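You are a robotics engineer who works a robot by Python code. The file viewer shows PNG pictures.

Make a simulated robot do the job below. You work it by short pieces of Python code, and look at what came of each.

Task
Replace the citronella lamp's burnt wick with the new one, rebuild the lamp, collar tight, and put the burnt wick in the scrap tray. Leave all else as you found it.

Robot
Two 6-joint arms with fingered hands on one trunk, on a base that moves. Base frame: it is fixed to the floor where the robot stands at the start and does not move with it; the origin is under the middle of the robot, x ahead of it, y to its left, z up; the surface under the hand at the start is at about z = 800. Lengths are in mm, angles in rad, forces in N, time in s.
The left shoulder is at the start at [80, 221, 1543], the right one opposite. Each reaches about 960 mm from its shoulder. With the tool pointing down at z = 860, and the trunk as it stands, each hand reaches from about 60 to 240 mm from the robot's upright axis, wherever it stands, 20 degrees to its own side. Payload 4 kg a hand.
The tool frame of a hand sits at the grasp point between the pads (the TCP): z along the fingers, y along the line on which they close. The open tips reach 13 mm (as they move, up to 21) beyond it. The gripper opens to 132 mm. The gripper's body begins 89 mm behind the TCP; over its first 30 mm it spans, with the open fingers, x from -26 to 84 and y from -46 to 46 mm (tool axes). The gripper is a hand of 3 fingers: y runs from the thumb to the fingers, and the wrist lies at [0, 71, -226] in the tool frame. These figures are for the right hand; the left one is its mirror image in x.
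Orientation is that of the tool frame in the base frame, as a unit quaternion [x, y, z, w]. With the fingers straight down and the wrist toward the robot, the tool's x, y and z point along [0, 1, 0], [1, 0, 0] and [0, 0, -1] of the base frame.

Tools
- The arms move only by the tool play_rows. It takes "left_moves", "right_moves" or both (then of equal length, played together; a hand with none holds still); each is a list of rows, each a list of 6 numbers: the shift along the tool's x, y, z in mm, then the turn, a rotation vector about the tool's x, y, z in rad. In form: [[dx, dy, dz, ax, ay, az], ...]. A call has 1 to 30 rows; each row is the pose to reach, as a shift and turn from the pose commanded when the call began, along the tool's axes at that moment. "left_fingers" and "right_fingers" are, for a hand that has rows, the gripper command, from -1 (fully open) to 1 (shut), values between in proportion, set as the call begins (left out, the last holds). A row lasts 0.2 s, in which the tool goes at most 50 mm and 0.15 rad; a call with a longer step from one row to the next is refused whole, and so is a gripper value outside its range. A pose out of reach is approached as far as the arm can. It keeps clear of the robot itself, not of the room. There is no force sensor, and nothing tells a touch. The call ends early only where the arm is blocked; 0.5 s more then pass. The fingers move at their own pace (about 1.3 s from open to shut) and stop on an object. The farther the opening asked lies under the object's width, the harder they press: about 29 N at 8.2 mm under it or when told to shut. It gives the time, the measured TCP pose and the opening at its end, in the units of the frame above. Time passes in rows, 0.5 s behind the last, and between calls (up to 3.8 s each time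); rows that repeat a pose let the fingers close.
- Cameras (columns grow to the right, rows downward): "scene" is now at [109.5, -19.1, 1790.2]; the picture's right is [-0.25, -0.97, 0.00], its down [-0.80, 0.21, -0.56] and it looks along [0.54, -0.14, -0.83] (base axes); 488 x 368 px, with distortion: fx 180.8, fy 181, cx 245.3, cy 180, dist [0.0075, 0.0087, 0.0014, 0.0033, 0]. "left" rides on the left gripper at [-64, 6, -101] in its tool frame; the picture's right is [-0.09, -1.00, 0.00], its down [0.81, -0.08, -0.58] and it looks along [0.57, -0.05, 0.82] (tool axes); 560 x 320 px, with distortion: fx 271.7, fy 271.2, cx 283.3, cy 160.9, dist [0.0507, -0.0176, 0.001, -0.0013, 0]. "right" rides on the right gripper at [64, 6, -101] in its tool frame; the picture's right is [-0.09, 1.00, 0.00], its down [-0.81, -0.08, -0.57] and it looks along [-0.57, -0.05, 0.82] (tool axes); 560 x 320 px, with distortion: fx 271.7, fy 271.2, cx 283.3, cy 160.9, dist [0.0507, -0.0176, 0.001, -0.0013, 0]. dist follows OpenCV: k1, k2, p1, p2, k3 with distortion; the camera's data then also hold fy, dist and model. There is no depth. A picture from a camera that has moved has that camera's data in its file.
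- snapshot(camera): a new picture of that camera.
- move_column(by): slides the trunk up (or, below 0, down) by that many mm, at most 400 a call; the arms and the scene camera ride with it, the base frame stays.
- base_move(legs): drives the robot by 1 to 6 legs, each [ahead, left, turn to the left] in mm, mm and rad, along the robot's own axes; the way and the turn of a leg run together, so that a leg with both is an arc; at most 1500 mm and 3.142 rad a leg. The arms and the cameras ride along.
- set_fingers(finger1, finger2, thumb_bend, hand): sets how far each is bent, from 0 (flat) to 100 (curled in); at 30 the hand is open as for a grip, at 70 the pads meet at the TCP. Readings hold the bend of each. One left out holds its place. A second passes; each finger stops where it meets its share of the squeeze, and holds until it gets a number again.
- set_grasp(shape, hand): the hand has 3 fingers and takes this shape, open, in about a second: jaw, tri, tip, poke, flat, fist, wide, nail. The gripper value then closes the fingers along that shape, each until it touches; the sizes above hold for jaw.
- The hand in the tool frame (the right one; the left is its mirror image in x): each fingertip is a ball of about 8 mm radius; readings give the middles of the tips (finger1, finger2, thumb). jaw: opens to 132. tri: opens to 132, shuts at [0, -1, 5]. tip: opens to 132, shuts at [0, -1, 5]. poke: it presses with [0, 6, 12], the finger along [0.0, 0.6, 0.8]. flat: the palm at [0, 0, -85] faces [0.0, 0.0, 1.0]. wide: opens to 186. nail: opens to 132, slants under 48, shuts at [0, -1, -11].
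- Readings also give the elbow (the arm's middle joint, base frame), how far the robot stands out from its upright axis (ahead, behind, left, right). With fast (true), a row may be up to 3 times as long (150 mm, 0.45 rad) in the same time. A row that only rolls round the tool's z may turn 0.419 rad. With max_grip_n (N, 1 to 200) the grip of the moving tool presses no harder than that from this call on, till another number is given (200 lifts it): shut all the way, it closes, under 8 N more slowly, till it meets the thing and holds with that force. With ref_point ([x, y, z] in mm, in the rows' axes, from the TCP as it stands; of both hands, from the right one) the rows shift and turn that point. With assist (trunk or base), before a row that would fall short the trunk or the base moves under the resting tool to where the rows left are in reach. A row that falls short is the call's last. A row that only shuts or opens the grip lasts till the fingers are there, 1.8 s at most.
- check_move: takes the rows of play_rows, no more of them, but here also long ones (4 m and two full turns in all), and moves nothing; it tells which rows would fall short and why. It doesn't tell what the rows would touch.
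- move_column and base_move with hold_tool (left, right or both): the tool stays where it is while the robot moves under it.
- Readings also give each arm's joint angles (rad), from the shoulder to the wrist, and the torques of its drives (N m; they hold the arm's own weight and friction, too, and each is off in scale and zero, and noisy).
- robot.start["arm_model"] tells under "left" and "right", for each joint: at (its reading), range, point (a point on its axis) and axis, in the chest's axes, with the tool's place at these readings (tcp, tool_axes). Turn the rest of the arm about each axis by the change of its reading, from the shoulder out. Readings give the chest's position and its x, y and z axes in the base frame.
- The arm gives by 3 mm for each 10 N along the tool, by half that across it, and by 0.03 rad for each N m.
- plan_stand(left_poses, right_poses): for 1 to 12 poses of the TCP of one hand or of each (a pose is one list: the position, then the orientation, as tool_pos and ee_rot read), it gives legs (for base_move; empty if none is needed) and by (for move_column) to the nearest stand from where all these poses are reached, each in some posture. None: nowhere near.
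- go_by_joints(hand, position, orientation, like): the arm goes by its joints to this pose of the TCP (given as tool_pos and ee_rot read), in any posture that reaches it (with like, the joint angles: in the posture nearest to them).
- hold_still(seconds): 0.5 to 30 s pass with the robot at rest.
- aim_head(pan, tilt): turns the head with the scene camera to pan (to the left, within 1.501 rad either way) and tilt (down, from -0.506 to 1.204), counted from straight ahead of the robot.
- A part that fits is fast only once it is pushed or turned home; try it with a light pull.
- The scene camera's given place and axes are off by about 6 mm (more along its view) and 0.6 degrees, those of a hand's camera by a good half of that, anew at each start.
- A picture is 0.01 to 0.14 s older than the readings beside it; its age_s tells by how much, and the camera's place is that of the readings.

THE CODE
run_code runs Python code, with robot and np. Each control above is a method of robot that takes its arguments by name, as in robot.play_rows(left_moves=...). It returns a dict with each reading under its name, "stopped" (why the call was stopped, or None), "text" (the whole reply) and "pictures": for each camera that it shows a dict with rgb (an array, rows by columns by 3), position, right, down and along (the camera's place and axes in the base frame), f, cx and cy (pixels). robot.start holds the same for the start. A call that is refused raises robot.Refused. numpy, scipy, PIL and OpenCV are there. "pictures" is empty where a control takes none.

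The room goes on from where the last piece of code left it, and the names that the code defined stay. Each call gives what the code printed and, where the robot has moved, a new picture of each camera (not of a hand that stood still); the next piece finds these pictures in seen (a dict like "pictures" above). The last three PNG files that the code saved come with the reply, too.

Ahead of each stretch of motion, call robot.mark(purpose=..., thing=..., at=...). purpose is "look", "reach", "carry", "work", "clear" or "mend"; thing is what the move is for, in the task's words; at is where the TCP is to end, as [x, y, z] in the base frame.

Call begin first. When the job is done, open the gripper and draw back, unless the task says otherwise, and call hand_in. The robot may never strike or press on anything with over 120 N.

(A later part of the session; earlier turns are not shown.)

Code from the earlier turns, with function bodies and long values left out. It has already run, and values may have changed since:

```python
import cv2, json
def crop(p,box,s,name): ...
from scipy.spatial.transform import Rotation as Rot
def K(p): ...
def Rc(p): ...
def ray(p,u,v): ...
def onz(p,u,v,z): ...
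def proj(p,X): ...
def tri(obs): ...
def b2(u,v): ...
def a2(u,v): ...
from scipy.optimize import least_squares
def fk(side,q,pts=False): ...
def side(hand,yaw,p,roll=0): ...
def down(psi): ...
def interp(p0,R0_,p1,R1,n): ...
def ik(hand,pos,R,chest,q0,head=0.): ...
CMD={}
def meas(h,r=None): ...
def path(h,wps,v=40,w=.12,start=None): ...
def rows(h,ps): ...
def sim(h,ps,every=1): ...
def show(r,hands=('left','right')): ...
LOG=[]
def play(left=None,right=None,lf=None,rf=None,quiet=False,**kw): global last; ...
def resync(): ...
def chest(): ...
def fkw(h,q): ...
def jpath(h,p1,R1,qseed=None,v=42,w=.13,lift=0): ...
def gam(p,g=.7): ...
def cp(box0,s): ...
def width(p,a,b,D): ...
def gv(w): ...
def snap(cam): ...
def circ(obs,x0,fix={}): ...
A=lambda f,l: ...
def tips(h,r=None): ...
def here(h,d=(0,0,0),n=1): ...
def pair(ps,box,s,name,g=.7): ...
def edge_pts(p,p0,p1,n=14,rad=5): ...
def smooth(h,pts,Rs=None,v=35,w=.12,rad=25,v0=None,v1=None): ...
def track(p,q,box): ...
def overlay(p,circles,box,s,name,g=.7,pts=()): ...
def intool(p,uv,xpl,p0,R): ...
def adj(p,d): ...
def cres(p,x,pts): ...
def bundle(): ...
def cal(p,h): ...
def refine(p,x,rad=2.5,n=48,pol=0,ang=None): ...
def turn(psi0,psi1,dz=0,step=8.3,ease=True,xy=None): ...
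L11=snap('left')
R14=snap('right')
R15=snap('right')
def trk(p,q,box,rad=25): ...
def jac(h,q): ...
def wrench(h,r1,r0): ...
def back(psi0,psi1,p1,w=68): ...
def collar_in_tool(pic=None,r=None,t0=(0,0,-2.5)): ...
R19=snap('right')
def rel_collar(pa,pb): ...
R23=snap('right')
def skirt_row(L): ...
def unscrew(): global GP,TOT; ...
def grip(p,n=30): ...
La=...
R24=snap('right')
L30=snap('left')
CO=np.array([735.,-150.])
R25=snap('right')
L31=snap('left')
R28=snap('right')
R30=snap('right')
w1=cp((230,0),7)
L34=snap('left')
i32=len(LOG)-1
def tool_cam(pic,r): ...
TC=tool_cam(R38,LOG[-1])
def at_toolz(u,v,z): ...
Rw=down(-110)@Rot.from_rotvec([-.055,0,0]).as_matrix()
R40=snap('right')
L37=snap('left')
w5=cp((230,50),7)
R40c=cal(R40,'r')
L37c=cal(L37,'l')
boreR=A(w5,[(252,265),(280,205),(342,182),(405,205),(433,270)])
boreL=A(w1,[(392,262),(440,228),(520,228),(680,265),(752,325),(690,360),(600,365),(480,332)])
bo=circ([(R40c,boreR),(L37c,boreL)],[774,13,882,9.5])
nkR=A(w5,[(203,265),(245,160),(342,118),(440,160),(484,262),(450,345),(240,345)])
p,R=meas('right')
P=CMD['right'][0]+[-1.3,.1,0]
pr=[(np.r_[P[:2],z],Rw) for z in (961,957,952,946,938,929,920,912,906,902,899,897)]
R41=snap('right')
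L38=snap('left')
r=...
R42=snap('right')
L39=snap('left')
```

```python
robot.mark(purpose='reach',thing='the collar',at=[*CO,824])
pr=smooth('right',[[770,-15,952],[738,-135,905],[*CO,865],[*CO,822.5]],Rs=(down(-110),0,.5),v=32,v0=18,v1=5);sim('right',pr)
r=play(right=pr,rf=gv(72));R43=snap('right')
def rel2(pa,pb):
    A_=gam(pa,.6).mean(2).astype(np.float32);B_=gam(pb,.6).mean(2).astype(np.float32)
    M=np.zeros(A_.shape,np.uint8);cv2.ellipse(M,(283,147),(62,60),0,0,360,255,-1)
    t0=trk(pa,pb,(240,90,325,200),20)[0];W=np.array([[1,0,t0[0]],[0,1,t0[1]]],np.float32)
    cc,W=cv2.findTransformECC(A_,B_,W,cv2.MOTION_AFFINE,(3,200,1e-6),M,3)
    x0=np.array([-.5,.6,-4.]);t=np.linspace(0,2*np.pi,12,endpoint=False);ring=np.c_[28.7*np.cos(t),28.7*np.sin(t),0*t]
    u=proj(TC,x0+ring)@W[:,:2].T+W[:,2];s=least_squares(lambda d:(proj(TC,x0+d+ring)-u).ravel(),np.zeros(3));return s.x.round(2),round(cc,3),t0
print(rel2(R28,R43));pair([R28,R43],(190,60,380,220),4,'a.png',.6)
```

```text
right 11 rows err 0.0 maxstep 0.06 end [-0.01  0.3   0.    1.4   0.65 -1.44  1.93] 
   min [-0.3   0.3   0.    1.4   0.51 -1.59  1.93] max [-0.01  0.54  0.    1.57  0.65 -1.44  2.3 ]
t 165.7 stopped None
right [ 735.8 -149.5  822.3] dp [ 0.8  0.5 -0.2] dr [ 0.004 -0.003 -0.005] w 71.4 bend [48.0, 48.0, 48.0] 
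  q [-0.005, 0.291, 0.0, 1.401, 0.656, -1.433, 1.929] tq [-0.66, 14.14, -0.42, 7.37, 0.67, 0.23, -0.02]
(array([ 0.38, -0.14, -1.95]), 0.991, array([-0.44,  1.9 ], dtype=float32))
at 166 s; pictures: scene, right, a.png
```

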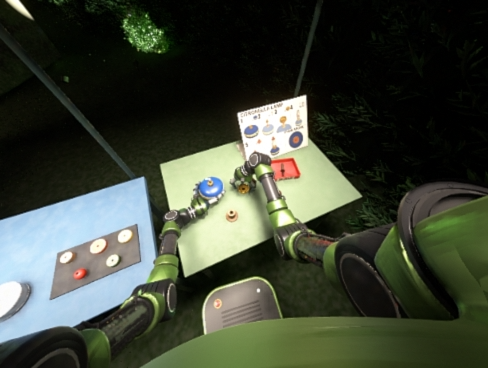

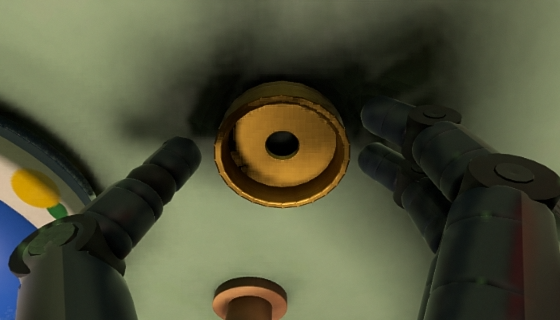

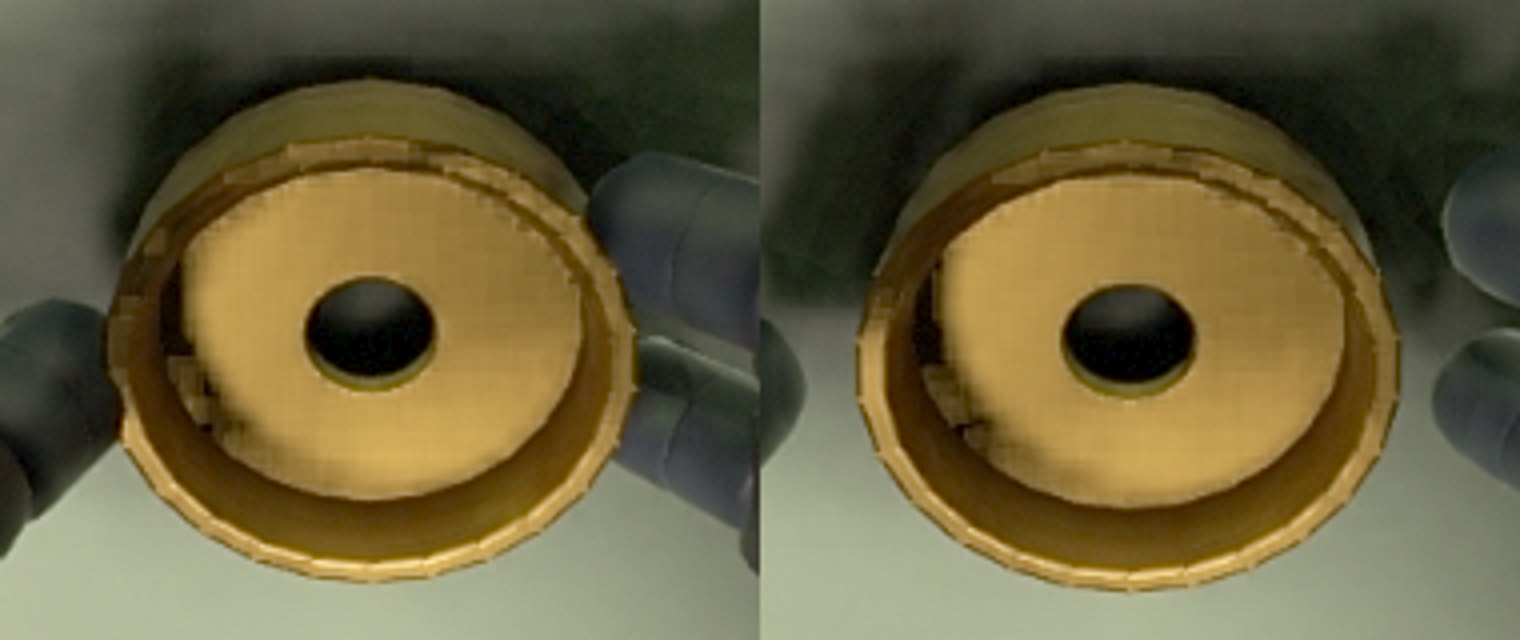

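```python
r=play(right=here('right',(.3,0,3),1),quiet=True);r=grip(CMD['right'][0],20);print(r['right_grip_width'],r['right_fingertips']);R44=snap('right');print(rel2(R28,R44))
robot.mark(purpose='carry',thing='the collar',at=[773.6,13.5,902])
AXC=np.array([773.6,13.5])
pr=smooth('right',[[*CO,890],[755,-70,958],[*AXC,965],[*AXC,944],[*AXC,927]],Rs=(down(-68),.1,.8),v=28,v0=8,v1=3.5,rad=20);sim('right',pr);print(np.array([p for p,R in pr]).round())
print(robot.check_move(right_moves=rows('right',pr))['text'])
```

```text
50.2 [[12.3, 32.9, 4.9], [-12.1, 34.0, 5.4], [0.0, -33.8, 3.2]]
(array([-0.76,  0.32,  0.91]), 0.991, array([0.8, 0.2], dtype=float32))
right 15 rows err 0.0 maxstep 0.1 end [-0.28  0.67  0.    1.1   0.72 -1.79  1.63] 
   min [-0.28  0.3   0.    1.1   0.65 -1.9   1.63] max [-0.01  0.69  0.    1.52  0.74 -1.47  1.97]
[[ 735. -150.  833.]
 [ 735. -150.  846.]
 [ 735. -150.  866.]
 [ 737. -144.  893.]
 [ 741. -124.  912.]
 [ 747. -104.  929.]
 [ 752.  -83.  947.]
 [ 758.  -58.  958.]
 [ 764.  -32.  961.]
 [ 770.   -5.  963.]
 [ 773.   13.  959.]
 [ 774.   14.  945.]
 [ 774.   14.  936.]
 [ 774.   14.  931.]
 [ 774.   14.  927.]]
every row is in reach
right fingertips at the last pose, as now bent (base frame): [[798.0, -13.0, 923.0], [776.0, -23.0, 923.0], [763.0, 44.0, 925.0]]
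at 168 s; pictures: scene, right
```

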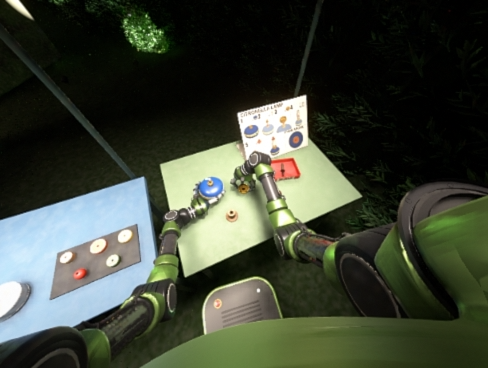

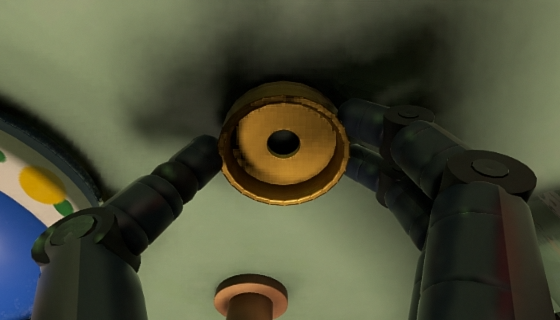

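```python
r=play(right=pr);R45=snap('right');L40=snap('left');i45=len(LOG)-1
pair([R25,R45],(200,40,370,215),4,'a.png',.55);pair([L39,L40],(240,0,390,120),4,'b.png',.6)
```

```text
t 172.0 stopped None
right [774.6  13.9 929.5] dp [1.  0.4 2.5] dr [ 0.006  0.001 -0.01 ] w 50.0 bend [55.0, 54.0, 55.0] 
  q [-0.281, 0.654, 0.0, 1.129, 0.719, -1.789, 1.635] tq [0.44, 20.44, -0.48, 7.49, 0.66, -0.06, -0.04]
at 172 s; pictures: scene, right, a.png, b.png
```

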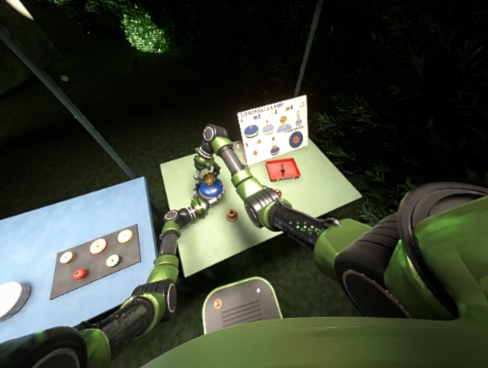

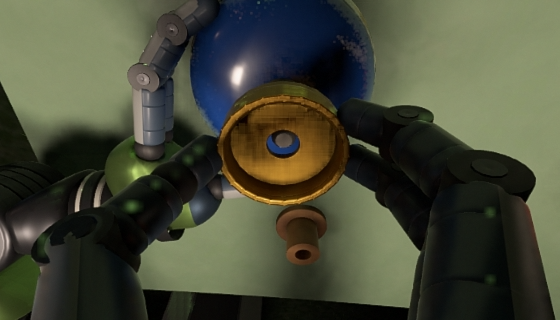

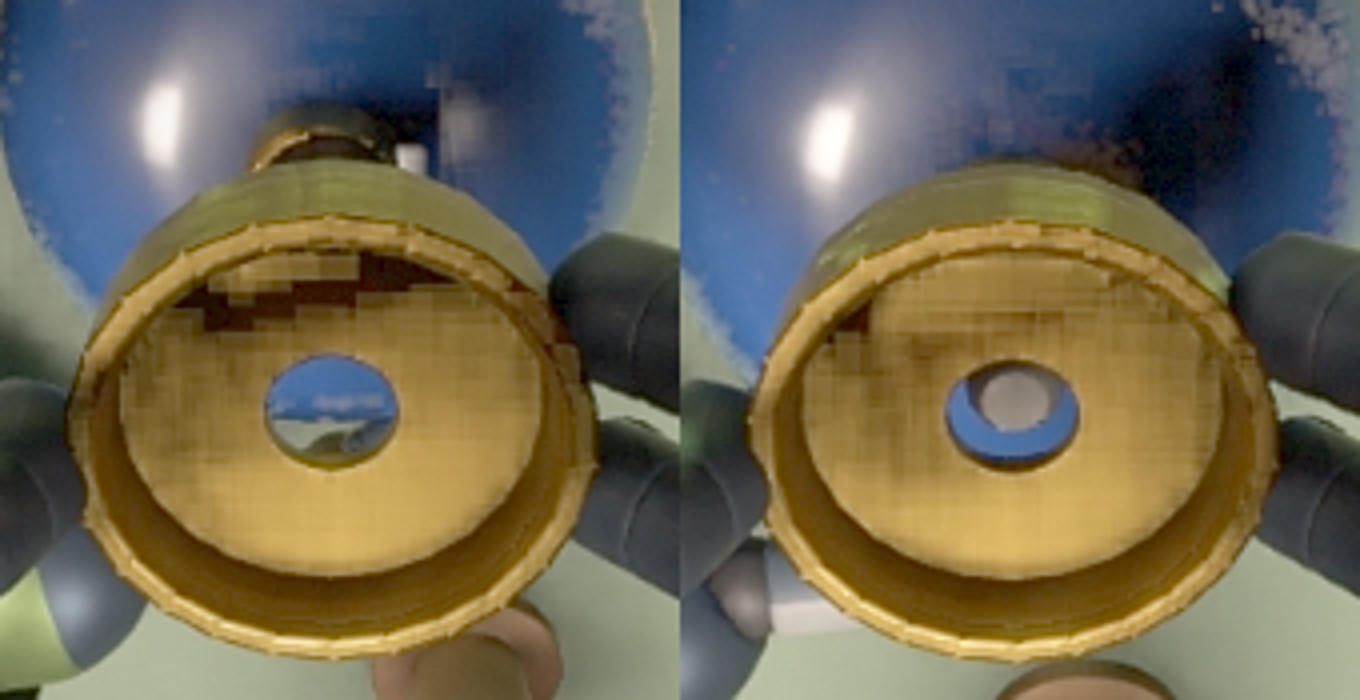

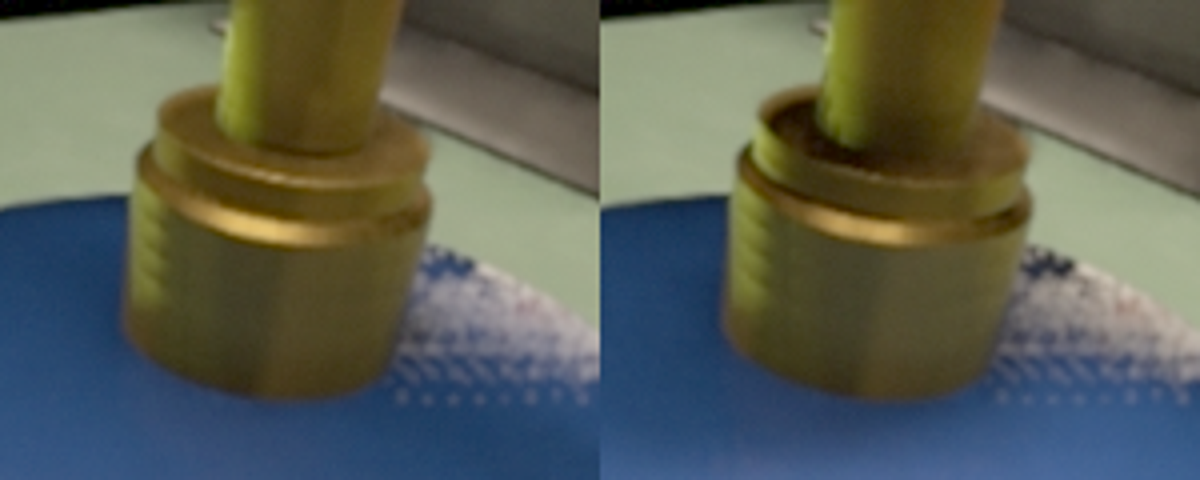

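```python
crop(gam(R45,.55),(255,120,310,170),16,'a.png')
w6=cp((240,50),7);w7=cp((200,40),4)
tipR42=w6(927-630,503);tipR45=w7(1015-680,400)
print(tri([(cal(R42,'r'),*tipR42),(cal(R45,'r'),*tipR45)]))
p,R=meas('right')
for z in (914,916,918):print(z,onz(cal(R42,'r'),*tipR42,z).round(1),onz(cal(R45,'r'),*tipR45,z).round(1),(R.T@(onz(cal(R45,'r'),*tipR45,z)-p)).round(1))
TC=tool_cam(R45,LOG[-1])
rim=A(w7,[(748-680,430),(1279-680,435),(1012-680,222),(1012-680,663),(830-680,283),(1198-680,285),(830-680,596),(1198-680,598)])
x=circ([(TC,rim)],[0,0,-4,28.9],{'r':28.9});print('rim',x)
hole=A(w7,[(945-680,415),(1080-680,415),(1012-680,358),(1012-680,473)]);print('hole',circ([(TC,hole)],[0,0,4,7.5],{'z':x[0][2]+8.3}),circ([(TC,hole)],[0,0,4,7.5],{'x':x[0][0]}))
```

```text
(array([777.046,  13.238, 921.348]), [array([0.2, 1.1]), array([ 0.6, -1. ])])
914 [774.2  14.4 914. ] [772.3  12.2 914. ] [-2.8  0.8 15.5]
916 [775.2  14.  916. ] [773.4  12.5 916. ] [-1.6  0.9 13.5]
918 [776.1  13.7 918. ] [774.5  12.8 918. ] [-0.5  1.  11.5]
rim (array([-3.2 ,  0.63,  0.54, 28.9 ]), 0.38)
hole (array([-1.21,  0.67,  8.84,  7.81]), 0.04) (array([-3.2 ,  0.47, 12.14,  8.05]), 0.04)
at 172 s; pictures: a.png
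```

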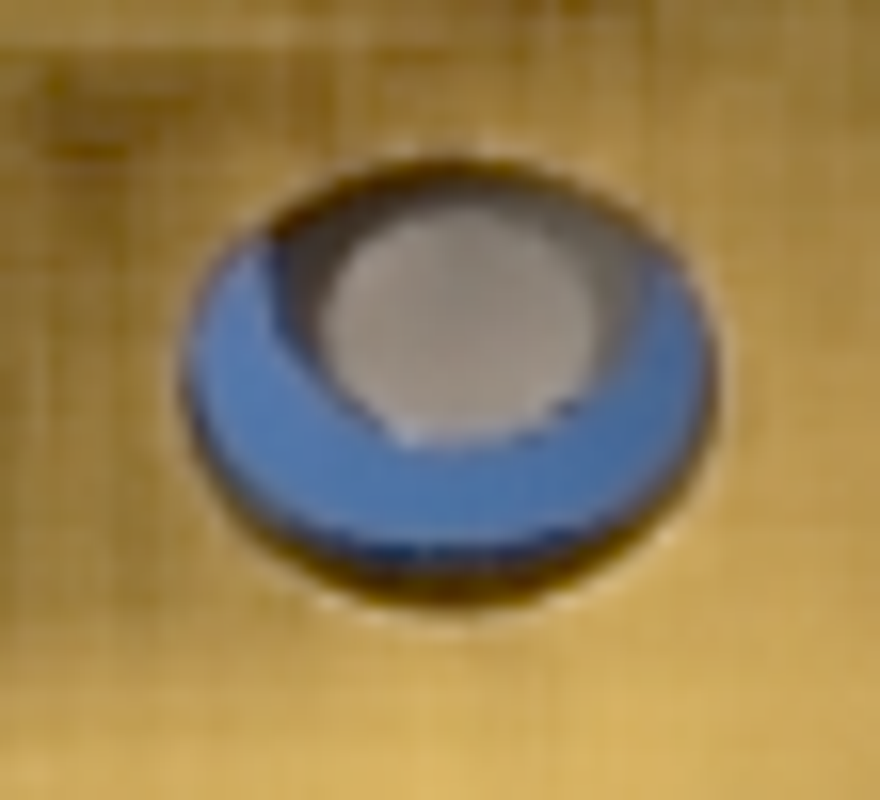

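```python
pr=[(np.r_[AXC,z],down(ps)) for z,ps in [(924,-68),(920,-68),(916,-64),(912,-57),(909,-49),(907,-42)]]
r=play(right=pr);R46=snap('right');L41=snap('left');print('push',wrench('right',LOG[-1],LOG[13]))
pair([R24,R46],(200,60,370,215),4,'a.png',.55);pair([L30,L41],(230,0,400,120),4.5,'b.png',.6)
```

```text
t 173.7 stopped None
right [774.   12.4 907.7] dp [ 0.4 -1.1  0.7] dr [ 0.008 -0.003 -0.006] w 50.0 bend [55.0, 54.0, 55.0] 
  q [-0.295, 0.763, 0.0, 0.88, 0.644, -1.955, 1.183] tq [0.7, 21.67, -0.37, 7.06, 0.52, -0.37, 0.02]
push [-4.56  2.72 -2.68  0.12 -0.48 -0.28]
at 174 s; pictures: scene, right, a.png, b.png
```

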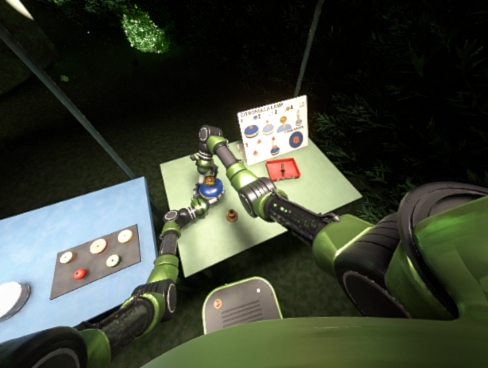

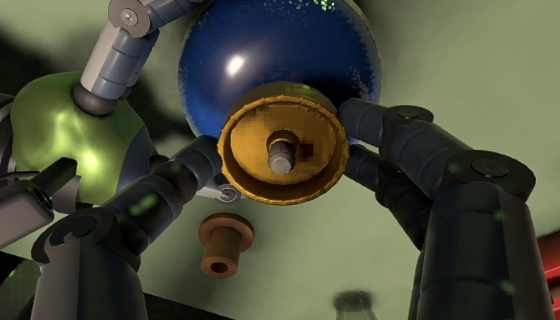

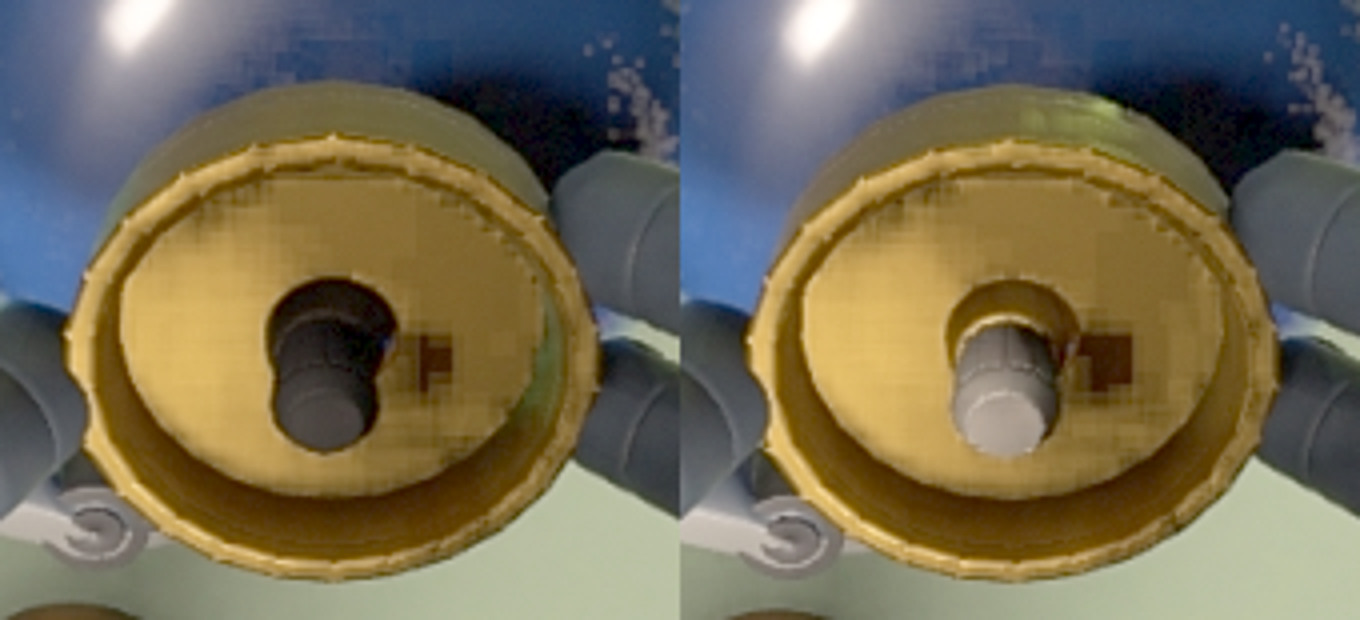

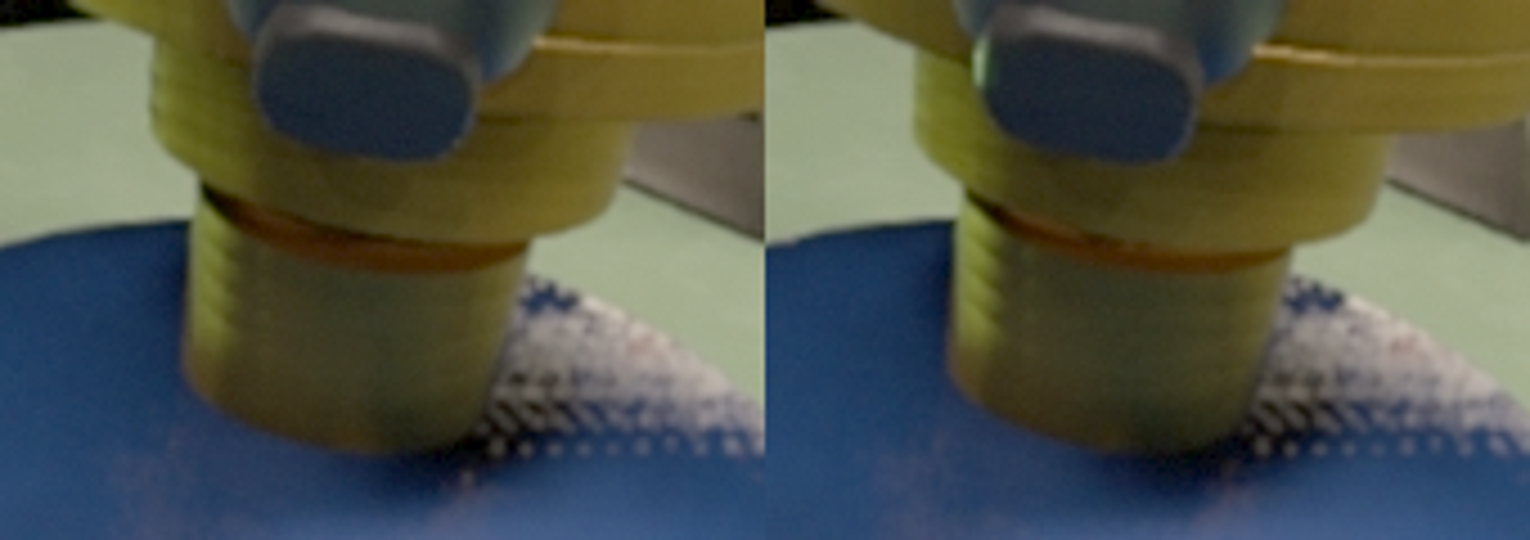

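```python
ifree=len(LOG)-1;AXC=np.array([774.0,14.0])
robot.mark(purpose='work',thing='the collar',at=[*AXC,899])
r=play(right=[(np.r_[AXC,z],down(-40)) for z in (905,902.5,900,898)],max_grip_n=30);R47=snap('right');L42=snap('left');print('push',wrench('right',LOG[-1],LOG[ifree]),skirt_row(L42))
pair([La,L42],(230,0,400,120),4.5,'b.png',.6)
```

```text
t 174.8 stopped None
right [774.3  15.  900.7] dp [0.3 1.  2.7] dr [ 0.007 -0.006 -0.01 ] w 49.5 bend [56.0, 55.0, 55.0] 
  q [-0.298, 0.777, 0.0, 0.833, 0.63, -1.946, 1.14] tq [2.09, 20.87, -0.9, 6.49, -0.31, 0.12, 0.05]
push [ 2.86 -1.32 -3.26 -0.17  0.03 -0.02] [ 74.9 249.7]
at 175 s; pictures: scene, right, b.png
```

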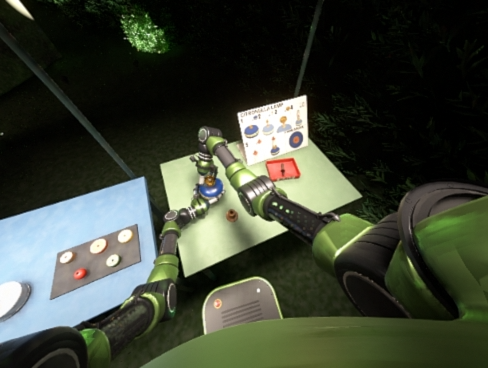

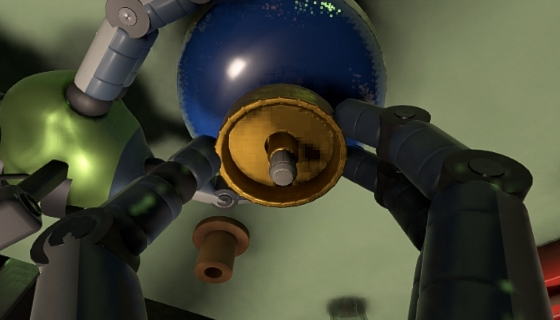

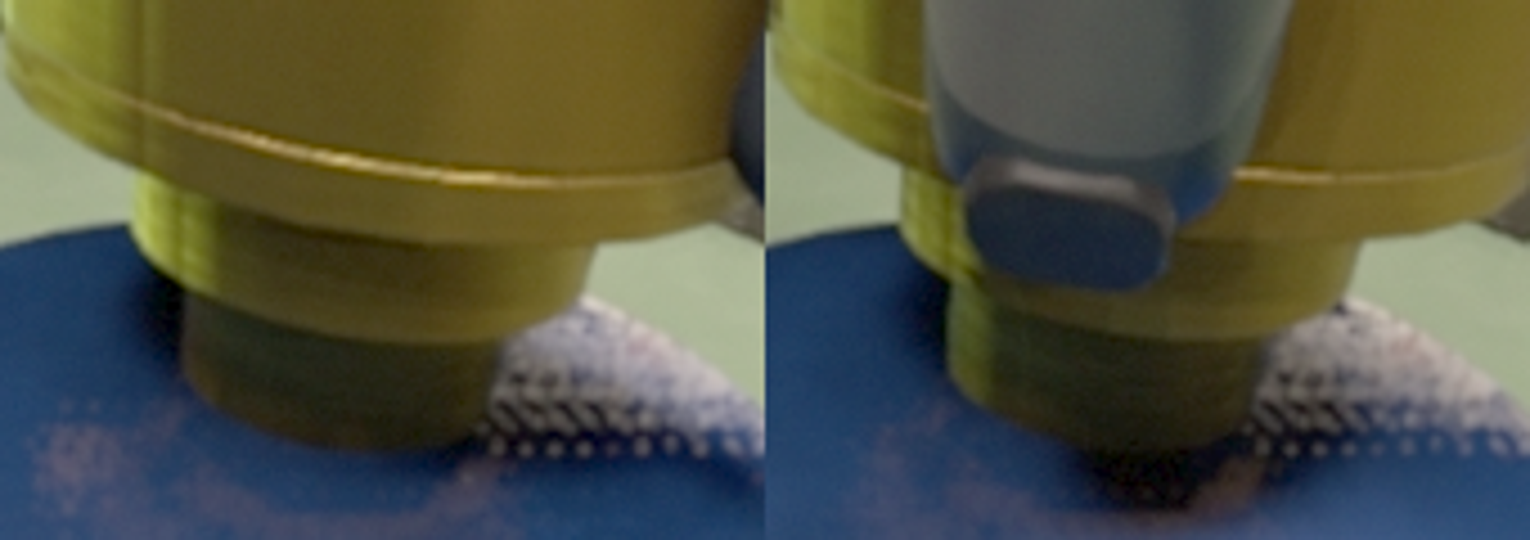

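```python
r=play(right=turn(-40,-145,-1.2,xy=[773.8,13.8]));R48=snap('right');L43=snap('left');TIN=105
print('push',wrench('right',LOG[-1],LOG[14]),skirt_row(L43));show(r,['left'])
pair([La,L43],(230,0,400,120),4.5,'b.png',.6);pair([R47,R48],(200,60,370,215),4,'a.png',.55)
```

```text
t 178.0 stopped None
right [776.   11.7 901.1] dp [ 2.2 -2.1  4.3] dr [-0.001 -0.006 -0.003] w 49.8 bend [56.0, 55.0, 55.0] 
  q [-0.368, 0.429, 0.0, 1.422, 0.166, -1.164, 2.889] tq [-1.62, 15.1, 0.05, 5.21, 0.98, 0.7, 0.33]
push [ 1.68  3.98 -7.07  0.21  0.04 -0.03] [ 76.3 250.1]
t 178.0 stopped None
left [769.1  20.4 838.5] dp [0.9 0.2 0.3] dr [-0.008  0.003  0.004] w 119.9 bend [38.0, 36.0, 32.0] 
  q [-0.051, 0.15, 0.0, 1.049, 1.602, -1.213, -0.265] tq [0.43, 7.93, 0.0, 3.71, -0.01, -0.57, 0.0]
at 178 s; pictures: scene, right, b.png, a.png
```

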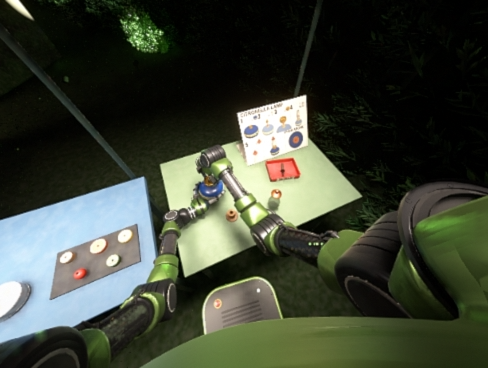

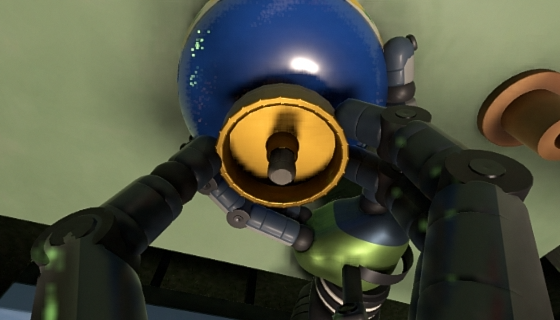

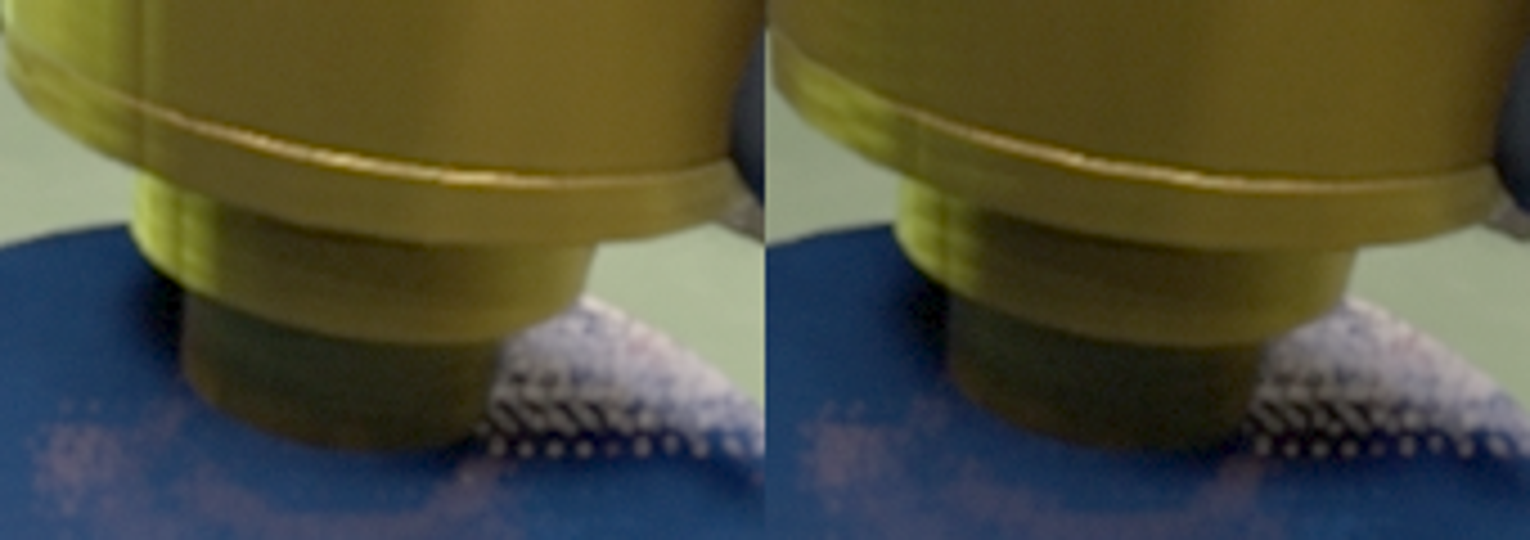

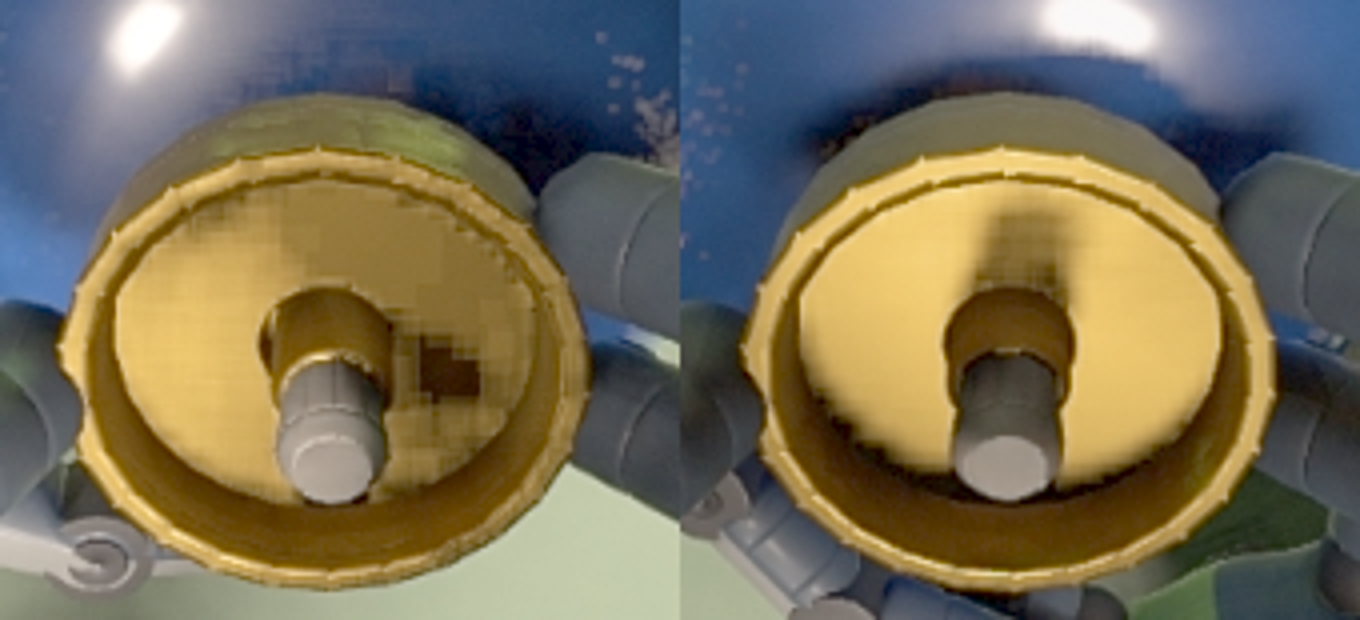

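```python
def rel3(pa,pb):
    A_=gam(pa,.6).mean(2).astype(np.float32);B_=gam(pb,.6).mean(2).astype(np.float32)
    M=np.zeros(A_.shape,np.uint8);cv2.ellipse(M,(283,145),(66,64),0,0,360,255,-1);cv2.ellipse(M,(283,142),(48,38),0,0,360,0,-1);M[125:175,:228]=0;M[100:180,338:]=0
    t0=trk(pa,pb,(240,78,325,115),14)[0];W=np.array([[1,0,t0[0]],[0,1,t0[1]]],np.float32)
    cc,W=cv2.findTransformECC(A_,B_,W,cv2.MOTION_AFFINE,(3,200,1e-6),M,3)
    x0=np.array([-.5,.6,-4.]);t=np.linspace(0,2*np.pi,12,endpoint=False);ring=np.c_[28.7*np.cos(t),28.7*np.sin(t),0*t]
    u=proj(TC,x0+ring)@W[:,:2].T+W[:,2];s=least_squares(lambda d:(proj(TC,x0+d+ring)-u).ravel(),np.zeros(3));return s.x.round(2),round(cc,3)
print([rel3(R23,x) for x in (R14,R15,R19,R24,R47)])
GQ=np.array([774.0,13.6,900.0])
def screw(psi1=-145):
    global GQ,TIN
    psi=np.degrees(np.arctan2(CMD['right'][1][1,1],CMD['right'][1][0,1]))
    back(psi,-40,GQ);Ra=snap('right');La=snap('left');t,cc=rel3(R23,Ra)
    d=CMD['right'][1]@t if cc>.85 and abs(t).max()<4 else np.zeros(3);GQ=GQ+d*.7
    grip(GQ);r=play(right=turn(-40,psi1,-1.2),quiet=True);TIN+=-40-psi1;Lb=snap('left');Rb=snap('right');GQ=GQ-[0,0,.4]
    W=wrench('right',LOG[-1],LOG[14]);dr=Rot.from_matrix(meas('right')[1]@CMD['right'][1].T).as_rotvec()
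    print('offset',t,cc,'GQ',GQ.round(1),'total',TIN,'push',W,'dr',dr.round(3),skirt_row(La),skirt_row(Lb),'font',trk(L43,Lb,(225,255,330,298),25),r['stopped']);return Ra,La,Rb,Lb,W
for _ in range(2): Ra,La2,Rb,Lb,W=screw()
pair([L11,La2,Lb],(200,0,420,130),2.5,'b.png',.6);pair([Ra,Rb],(200,60,370,215),4,'a.png',.55)
```

```text
[(array([-0.14, -0.34, -0.15]), 0.985), (array([1.14, 0.81, 0.4 ]), 0.977), (array([ 2.84, -0.01,  0.88]), 0.966), (array([-1.04, -0.17, -1.14]), 0.95), (array([-2.28, -1.05, -1.22]), 0.924)]
offset [-1.22 -2.66 -0.41] 0.945 GQ [772.   14.1 899.9] total 210 push [-0.26 -0.05 -1.14  0.59  0.46  0.26] dr [ 0.004 -0.005 -0.009] [ 80.9 249.9] [ 77.7 249.8] font (array([ 1.15, -0.14], dtype=float32), 1.0) None
offset [-1.07 -1.06 -0.18] 0.964 GQ [771.   14.  899.6] total 315 push [-6.13  0.8  -0.62  0.44 -0.6  -0.06] dr [ 0.003 -0.008 -0.008] [ 86.9 249.6] [ 79.1 249.9] font (array([ 1.27, -0.15], dtype=float32), 1.0) None
at 195 s; pictures: scene, b.png, a.png
```

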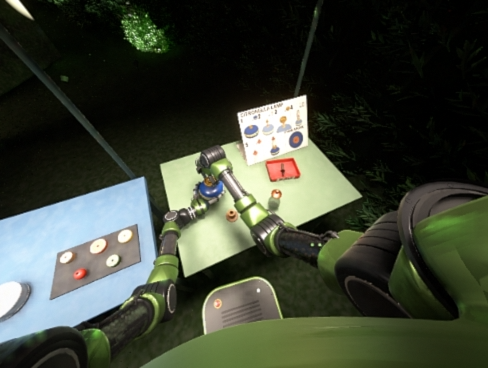

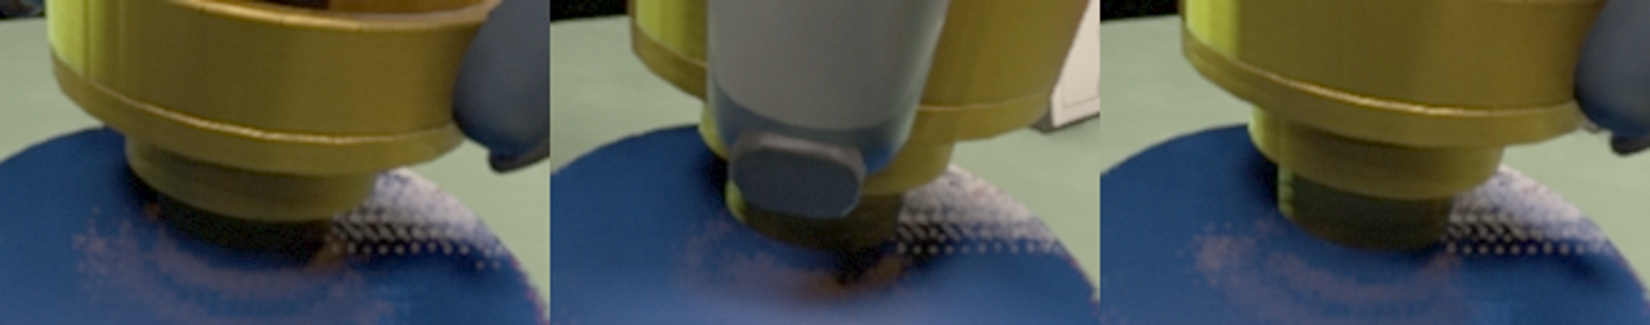

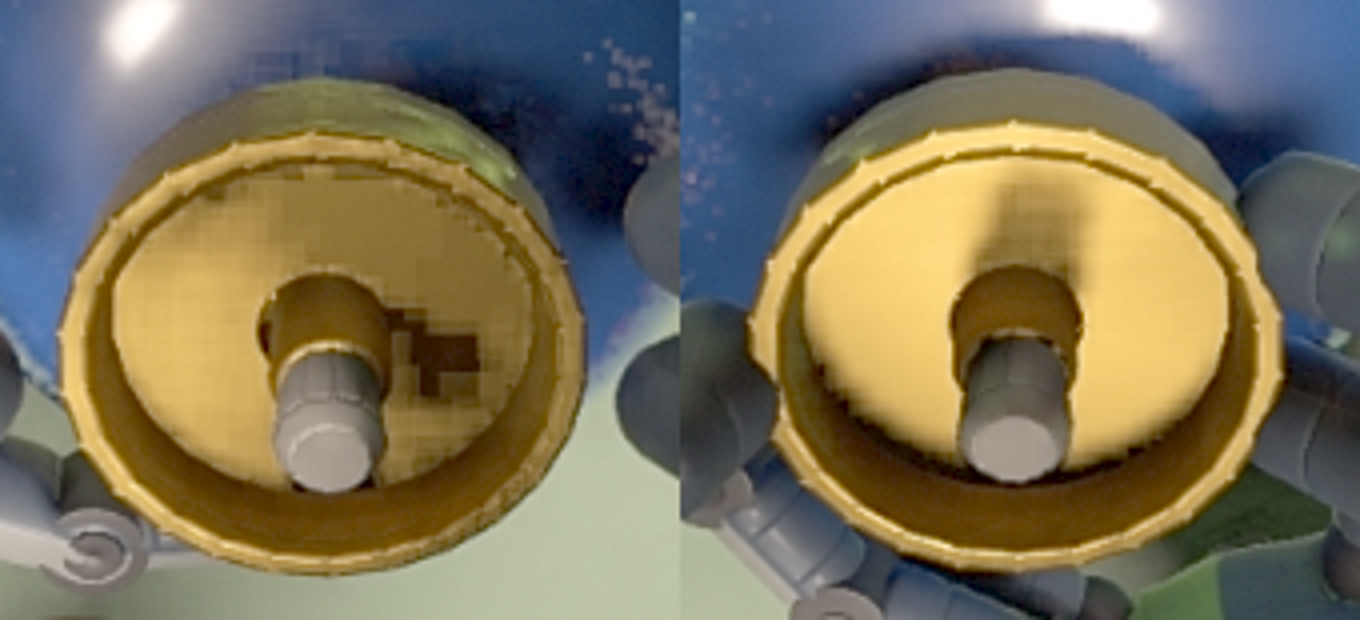

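```python
GQ=np.array([772.4,14.2,899.0])
def screw(psi1=-145,n=30):
    global GQ,TIN
    psi=np.degrees(np.arctan2(CMD['right'][1][1,1],CMD['right'][1][0,1]))
    back(psi,-40,GQ);Ra=snap('right');La=snap('left');t,cc=rel3(R23,Ra)
    grip(GQ,n);r=play(right=turn(-40,psi1,-1.0,xy=[773.5,13.8]),quiet=True);TIN+=-40-psi1;Lb=snap('left');Rb=snap('right');GQ=GQ-[0,0,.42]
    W=wrench('right',LOG[-1],LOG[14]);dr=Rot.from_matrix(meas('right')[1]@CMD['right'][1].T).as_rotvec()
    print('offset',t,cc,'total',TIN,'push',W,'dr',dr.round(3),skirt_row(Lb),'font',trk(L43,Lb,(225,255,330,298),25),r['stopped']);return Ra,La,Rb,Lb,W,dr
for _ in range(3):
    Ra,La2,Rb,Lb,W,dr=screw()
    if dr[2]>.012 or abs(trk(L43,Lb,(225,255,330,298),25)[0][0])>5: break
pair([L11,Lb],(200,0,420,130),3,'b.png',.6);pair([Ra,Rb],(200,60,370,215),4,'a.png',.55)
```

```text
offset [-2.27 -1.51 -0.77] 0.911 total 420 push [ 1.47  7.59 -1.52 -0.21 -0.03 -0.14] dr [ 0.     0.    -0.008] [ 80.1 249.6] font (array([ 1.3 , -0.36], dtype=float32), 0.99) None
offset [-2.18 -1.39 -0.66] 0.901 total 525 push [-3.12  6.26 -0.55  0.04 -0.64 -0.28] dr [-0.002 -0.004 -0.008] [ 81.3 249.2] font (array([ 0.43, -0.89], dtype=float32), 0.99) None
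offset [-2.18 -1.42 -0.18] 0.909 total 630 push [ 0.91  7.1  -0.82  0.11  0.15 -0.04] dr [-0.001  0.003 -0.009] [ 61.9 249.1] font (array([ 0.65, -0.83], dtype=float32), 1.0) None
at 218 s; pictures: scene, b.png, a.png
```

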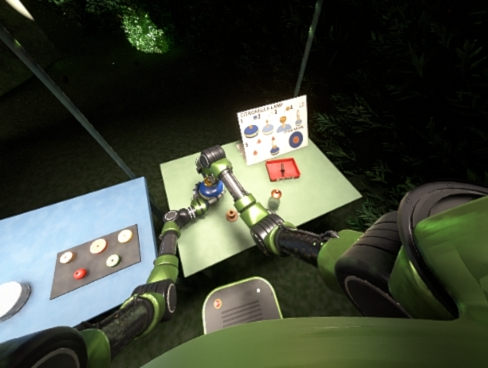

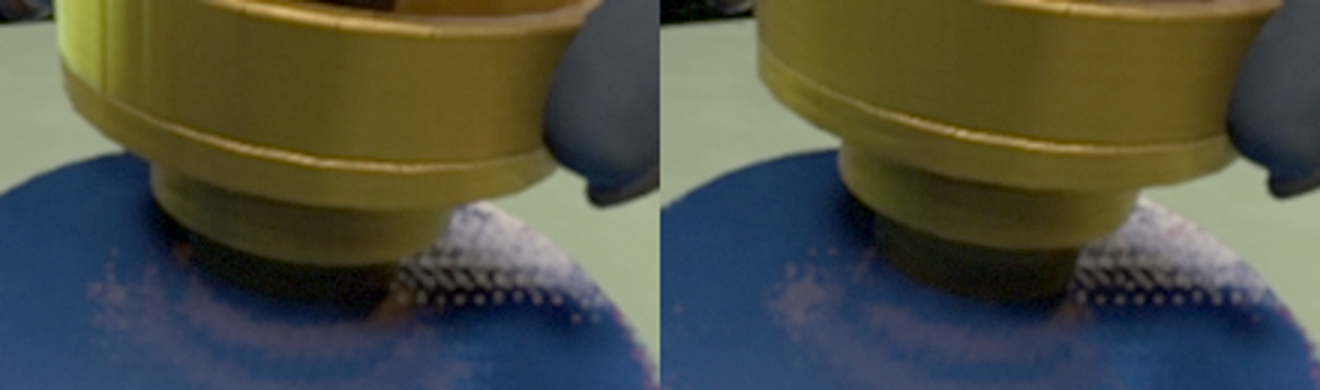

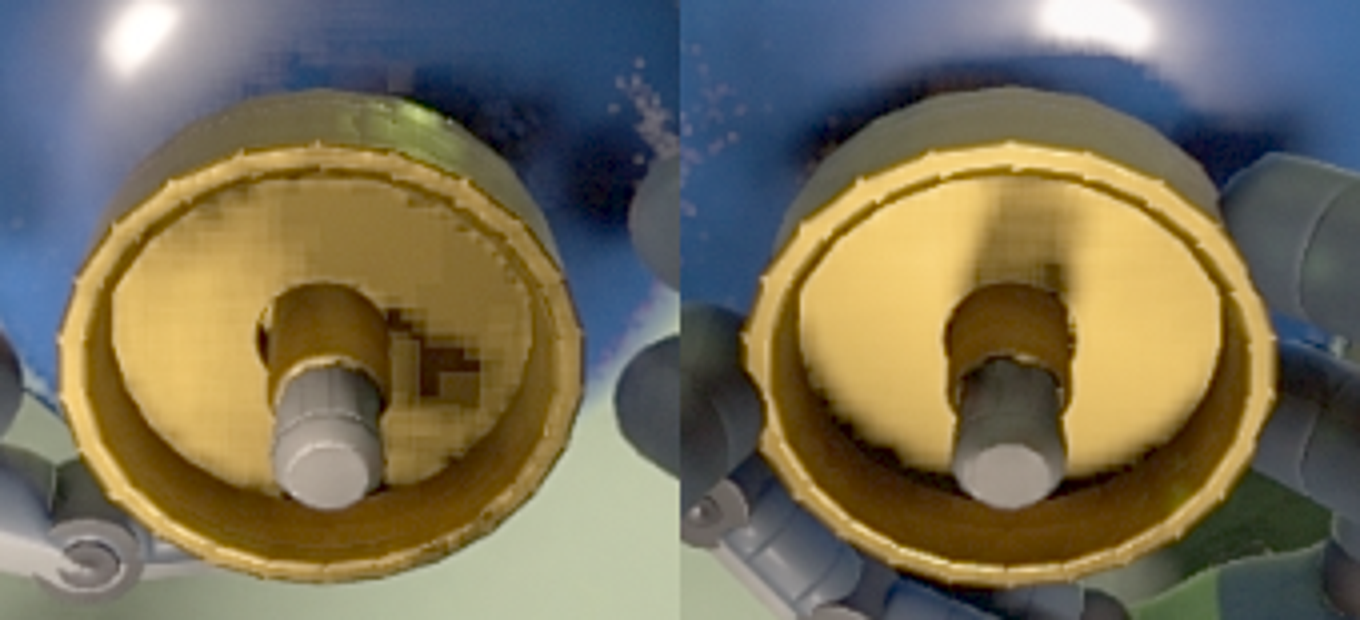

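```python
def skirt_row(L):
    G=cv2.GaussianBlur(gam(L,.6).astype(float),(0,0),.8);out=[]
    for (x0,x1,y0,y1,chn) in ((312,332,73,98,1),(280,300,240,270,0)):
        v=G[y0:y1,x0:x1,chn].mean(1);g=np.gradient(v)*(-1 if chn==1 else 1);k=int(np.argmax(g[1:-1]))+1
        out.append(y0+k+.5*(g[k-1]-g[k+1])/(g[k-1]-2*g[k]+g[k+1]))
    return np.round(out,1)
print(skirt_row(Lb));GQ[:2]=[771.5,13.5];END=[773.3,13.1]
def screw(psi1=-145,n=30):
    global GQ,TIN
    psi=np.degrees(np.arctan2(CMD['right'][1][1,1],CMD['right'][1][0,1]))
    back(psi,-40,GQ);Ra=snap('right');La=snap('left');t,cc=rel3(R23,Ra)
    grip(GQ,n);r=play(right=turn(-40,psi1,-1.0,xy=END),quiet=True);TIN+=-40-psi1;Lb=snap('left');Rb=snap('right');GQ=GQ-[0,0,.42]
    W=wrench('right',LOG[-1],LOG[14]);dr=Rot.from_matrix(meas('right')[1]@CMD['right'][1].T).as_rotvec()
    print('offset',t,cc,'total',TIN,'push',W,'dr',dr.round(3),skirt_row(Lb),'font',trk(L43,Lb,(225,255,330,298),25),r['stopped']);return Ra,La,Rb,Lb,W,dr
for _ in range(3):
    Ra,La2,Rb,Lb,W,dr=screw()
    if dr[2]>.004 or abs(trk(L43,Lb,(225,255,330,298),25)[0][0])>5: break
pair([L11,Lb],(200,0,420,130),3,'b.png',.6);pair([Ra,Rb],(200,60,370,215),4,'a.png',.55)
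```

```text
[ 82.5 249.1]
offset [-0.32 -0.66 -0.83] 0.942 total 735 push [-4.57  1.35  0.52  0.49 -0.54 -0.03] dr [ 0.008 -0.002 -0.008] [ 83.6 248.8] font (array([ 1.28, -1.19], dtype=float32), 0.99) None
offset [-0.69 -0.46 -0.38] 0.933 total 840 push [-2.52  1.47  0.56  0.01 -0.32 -0.08] dr [-0.001  0.003 -0.008] [ 84.7 248.6] font (array([ 1.78, -1.32], dtype=float32), 0.99) None
offset [ 0.11 -0.94 -1.1 ] 0.93 total 945 push [-4.65 -2.18  2.08  0.5  -0.7  -0.13] dr [ 0.003  0.001 -0.005] [ 85.8 248.1] font (array([ 1.37, -2.02], dtype=float32), 0.99) None
at 241 s; pictures: scene, b.png, a.png
```

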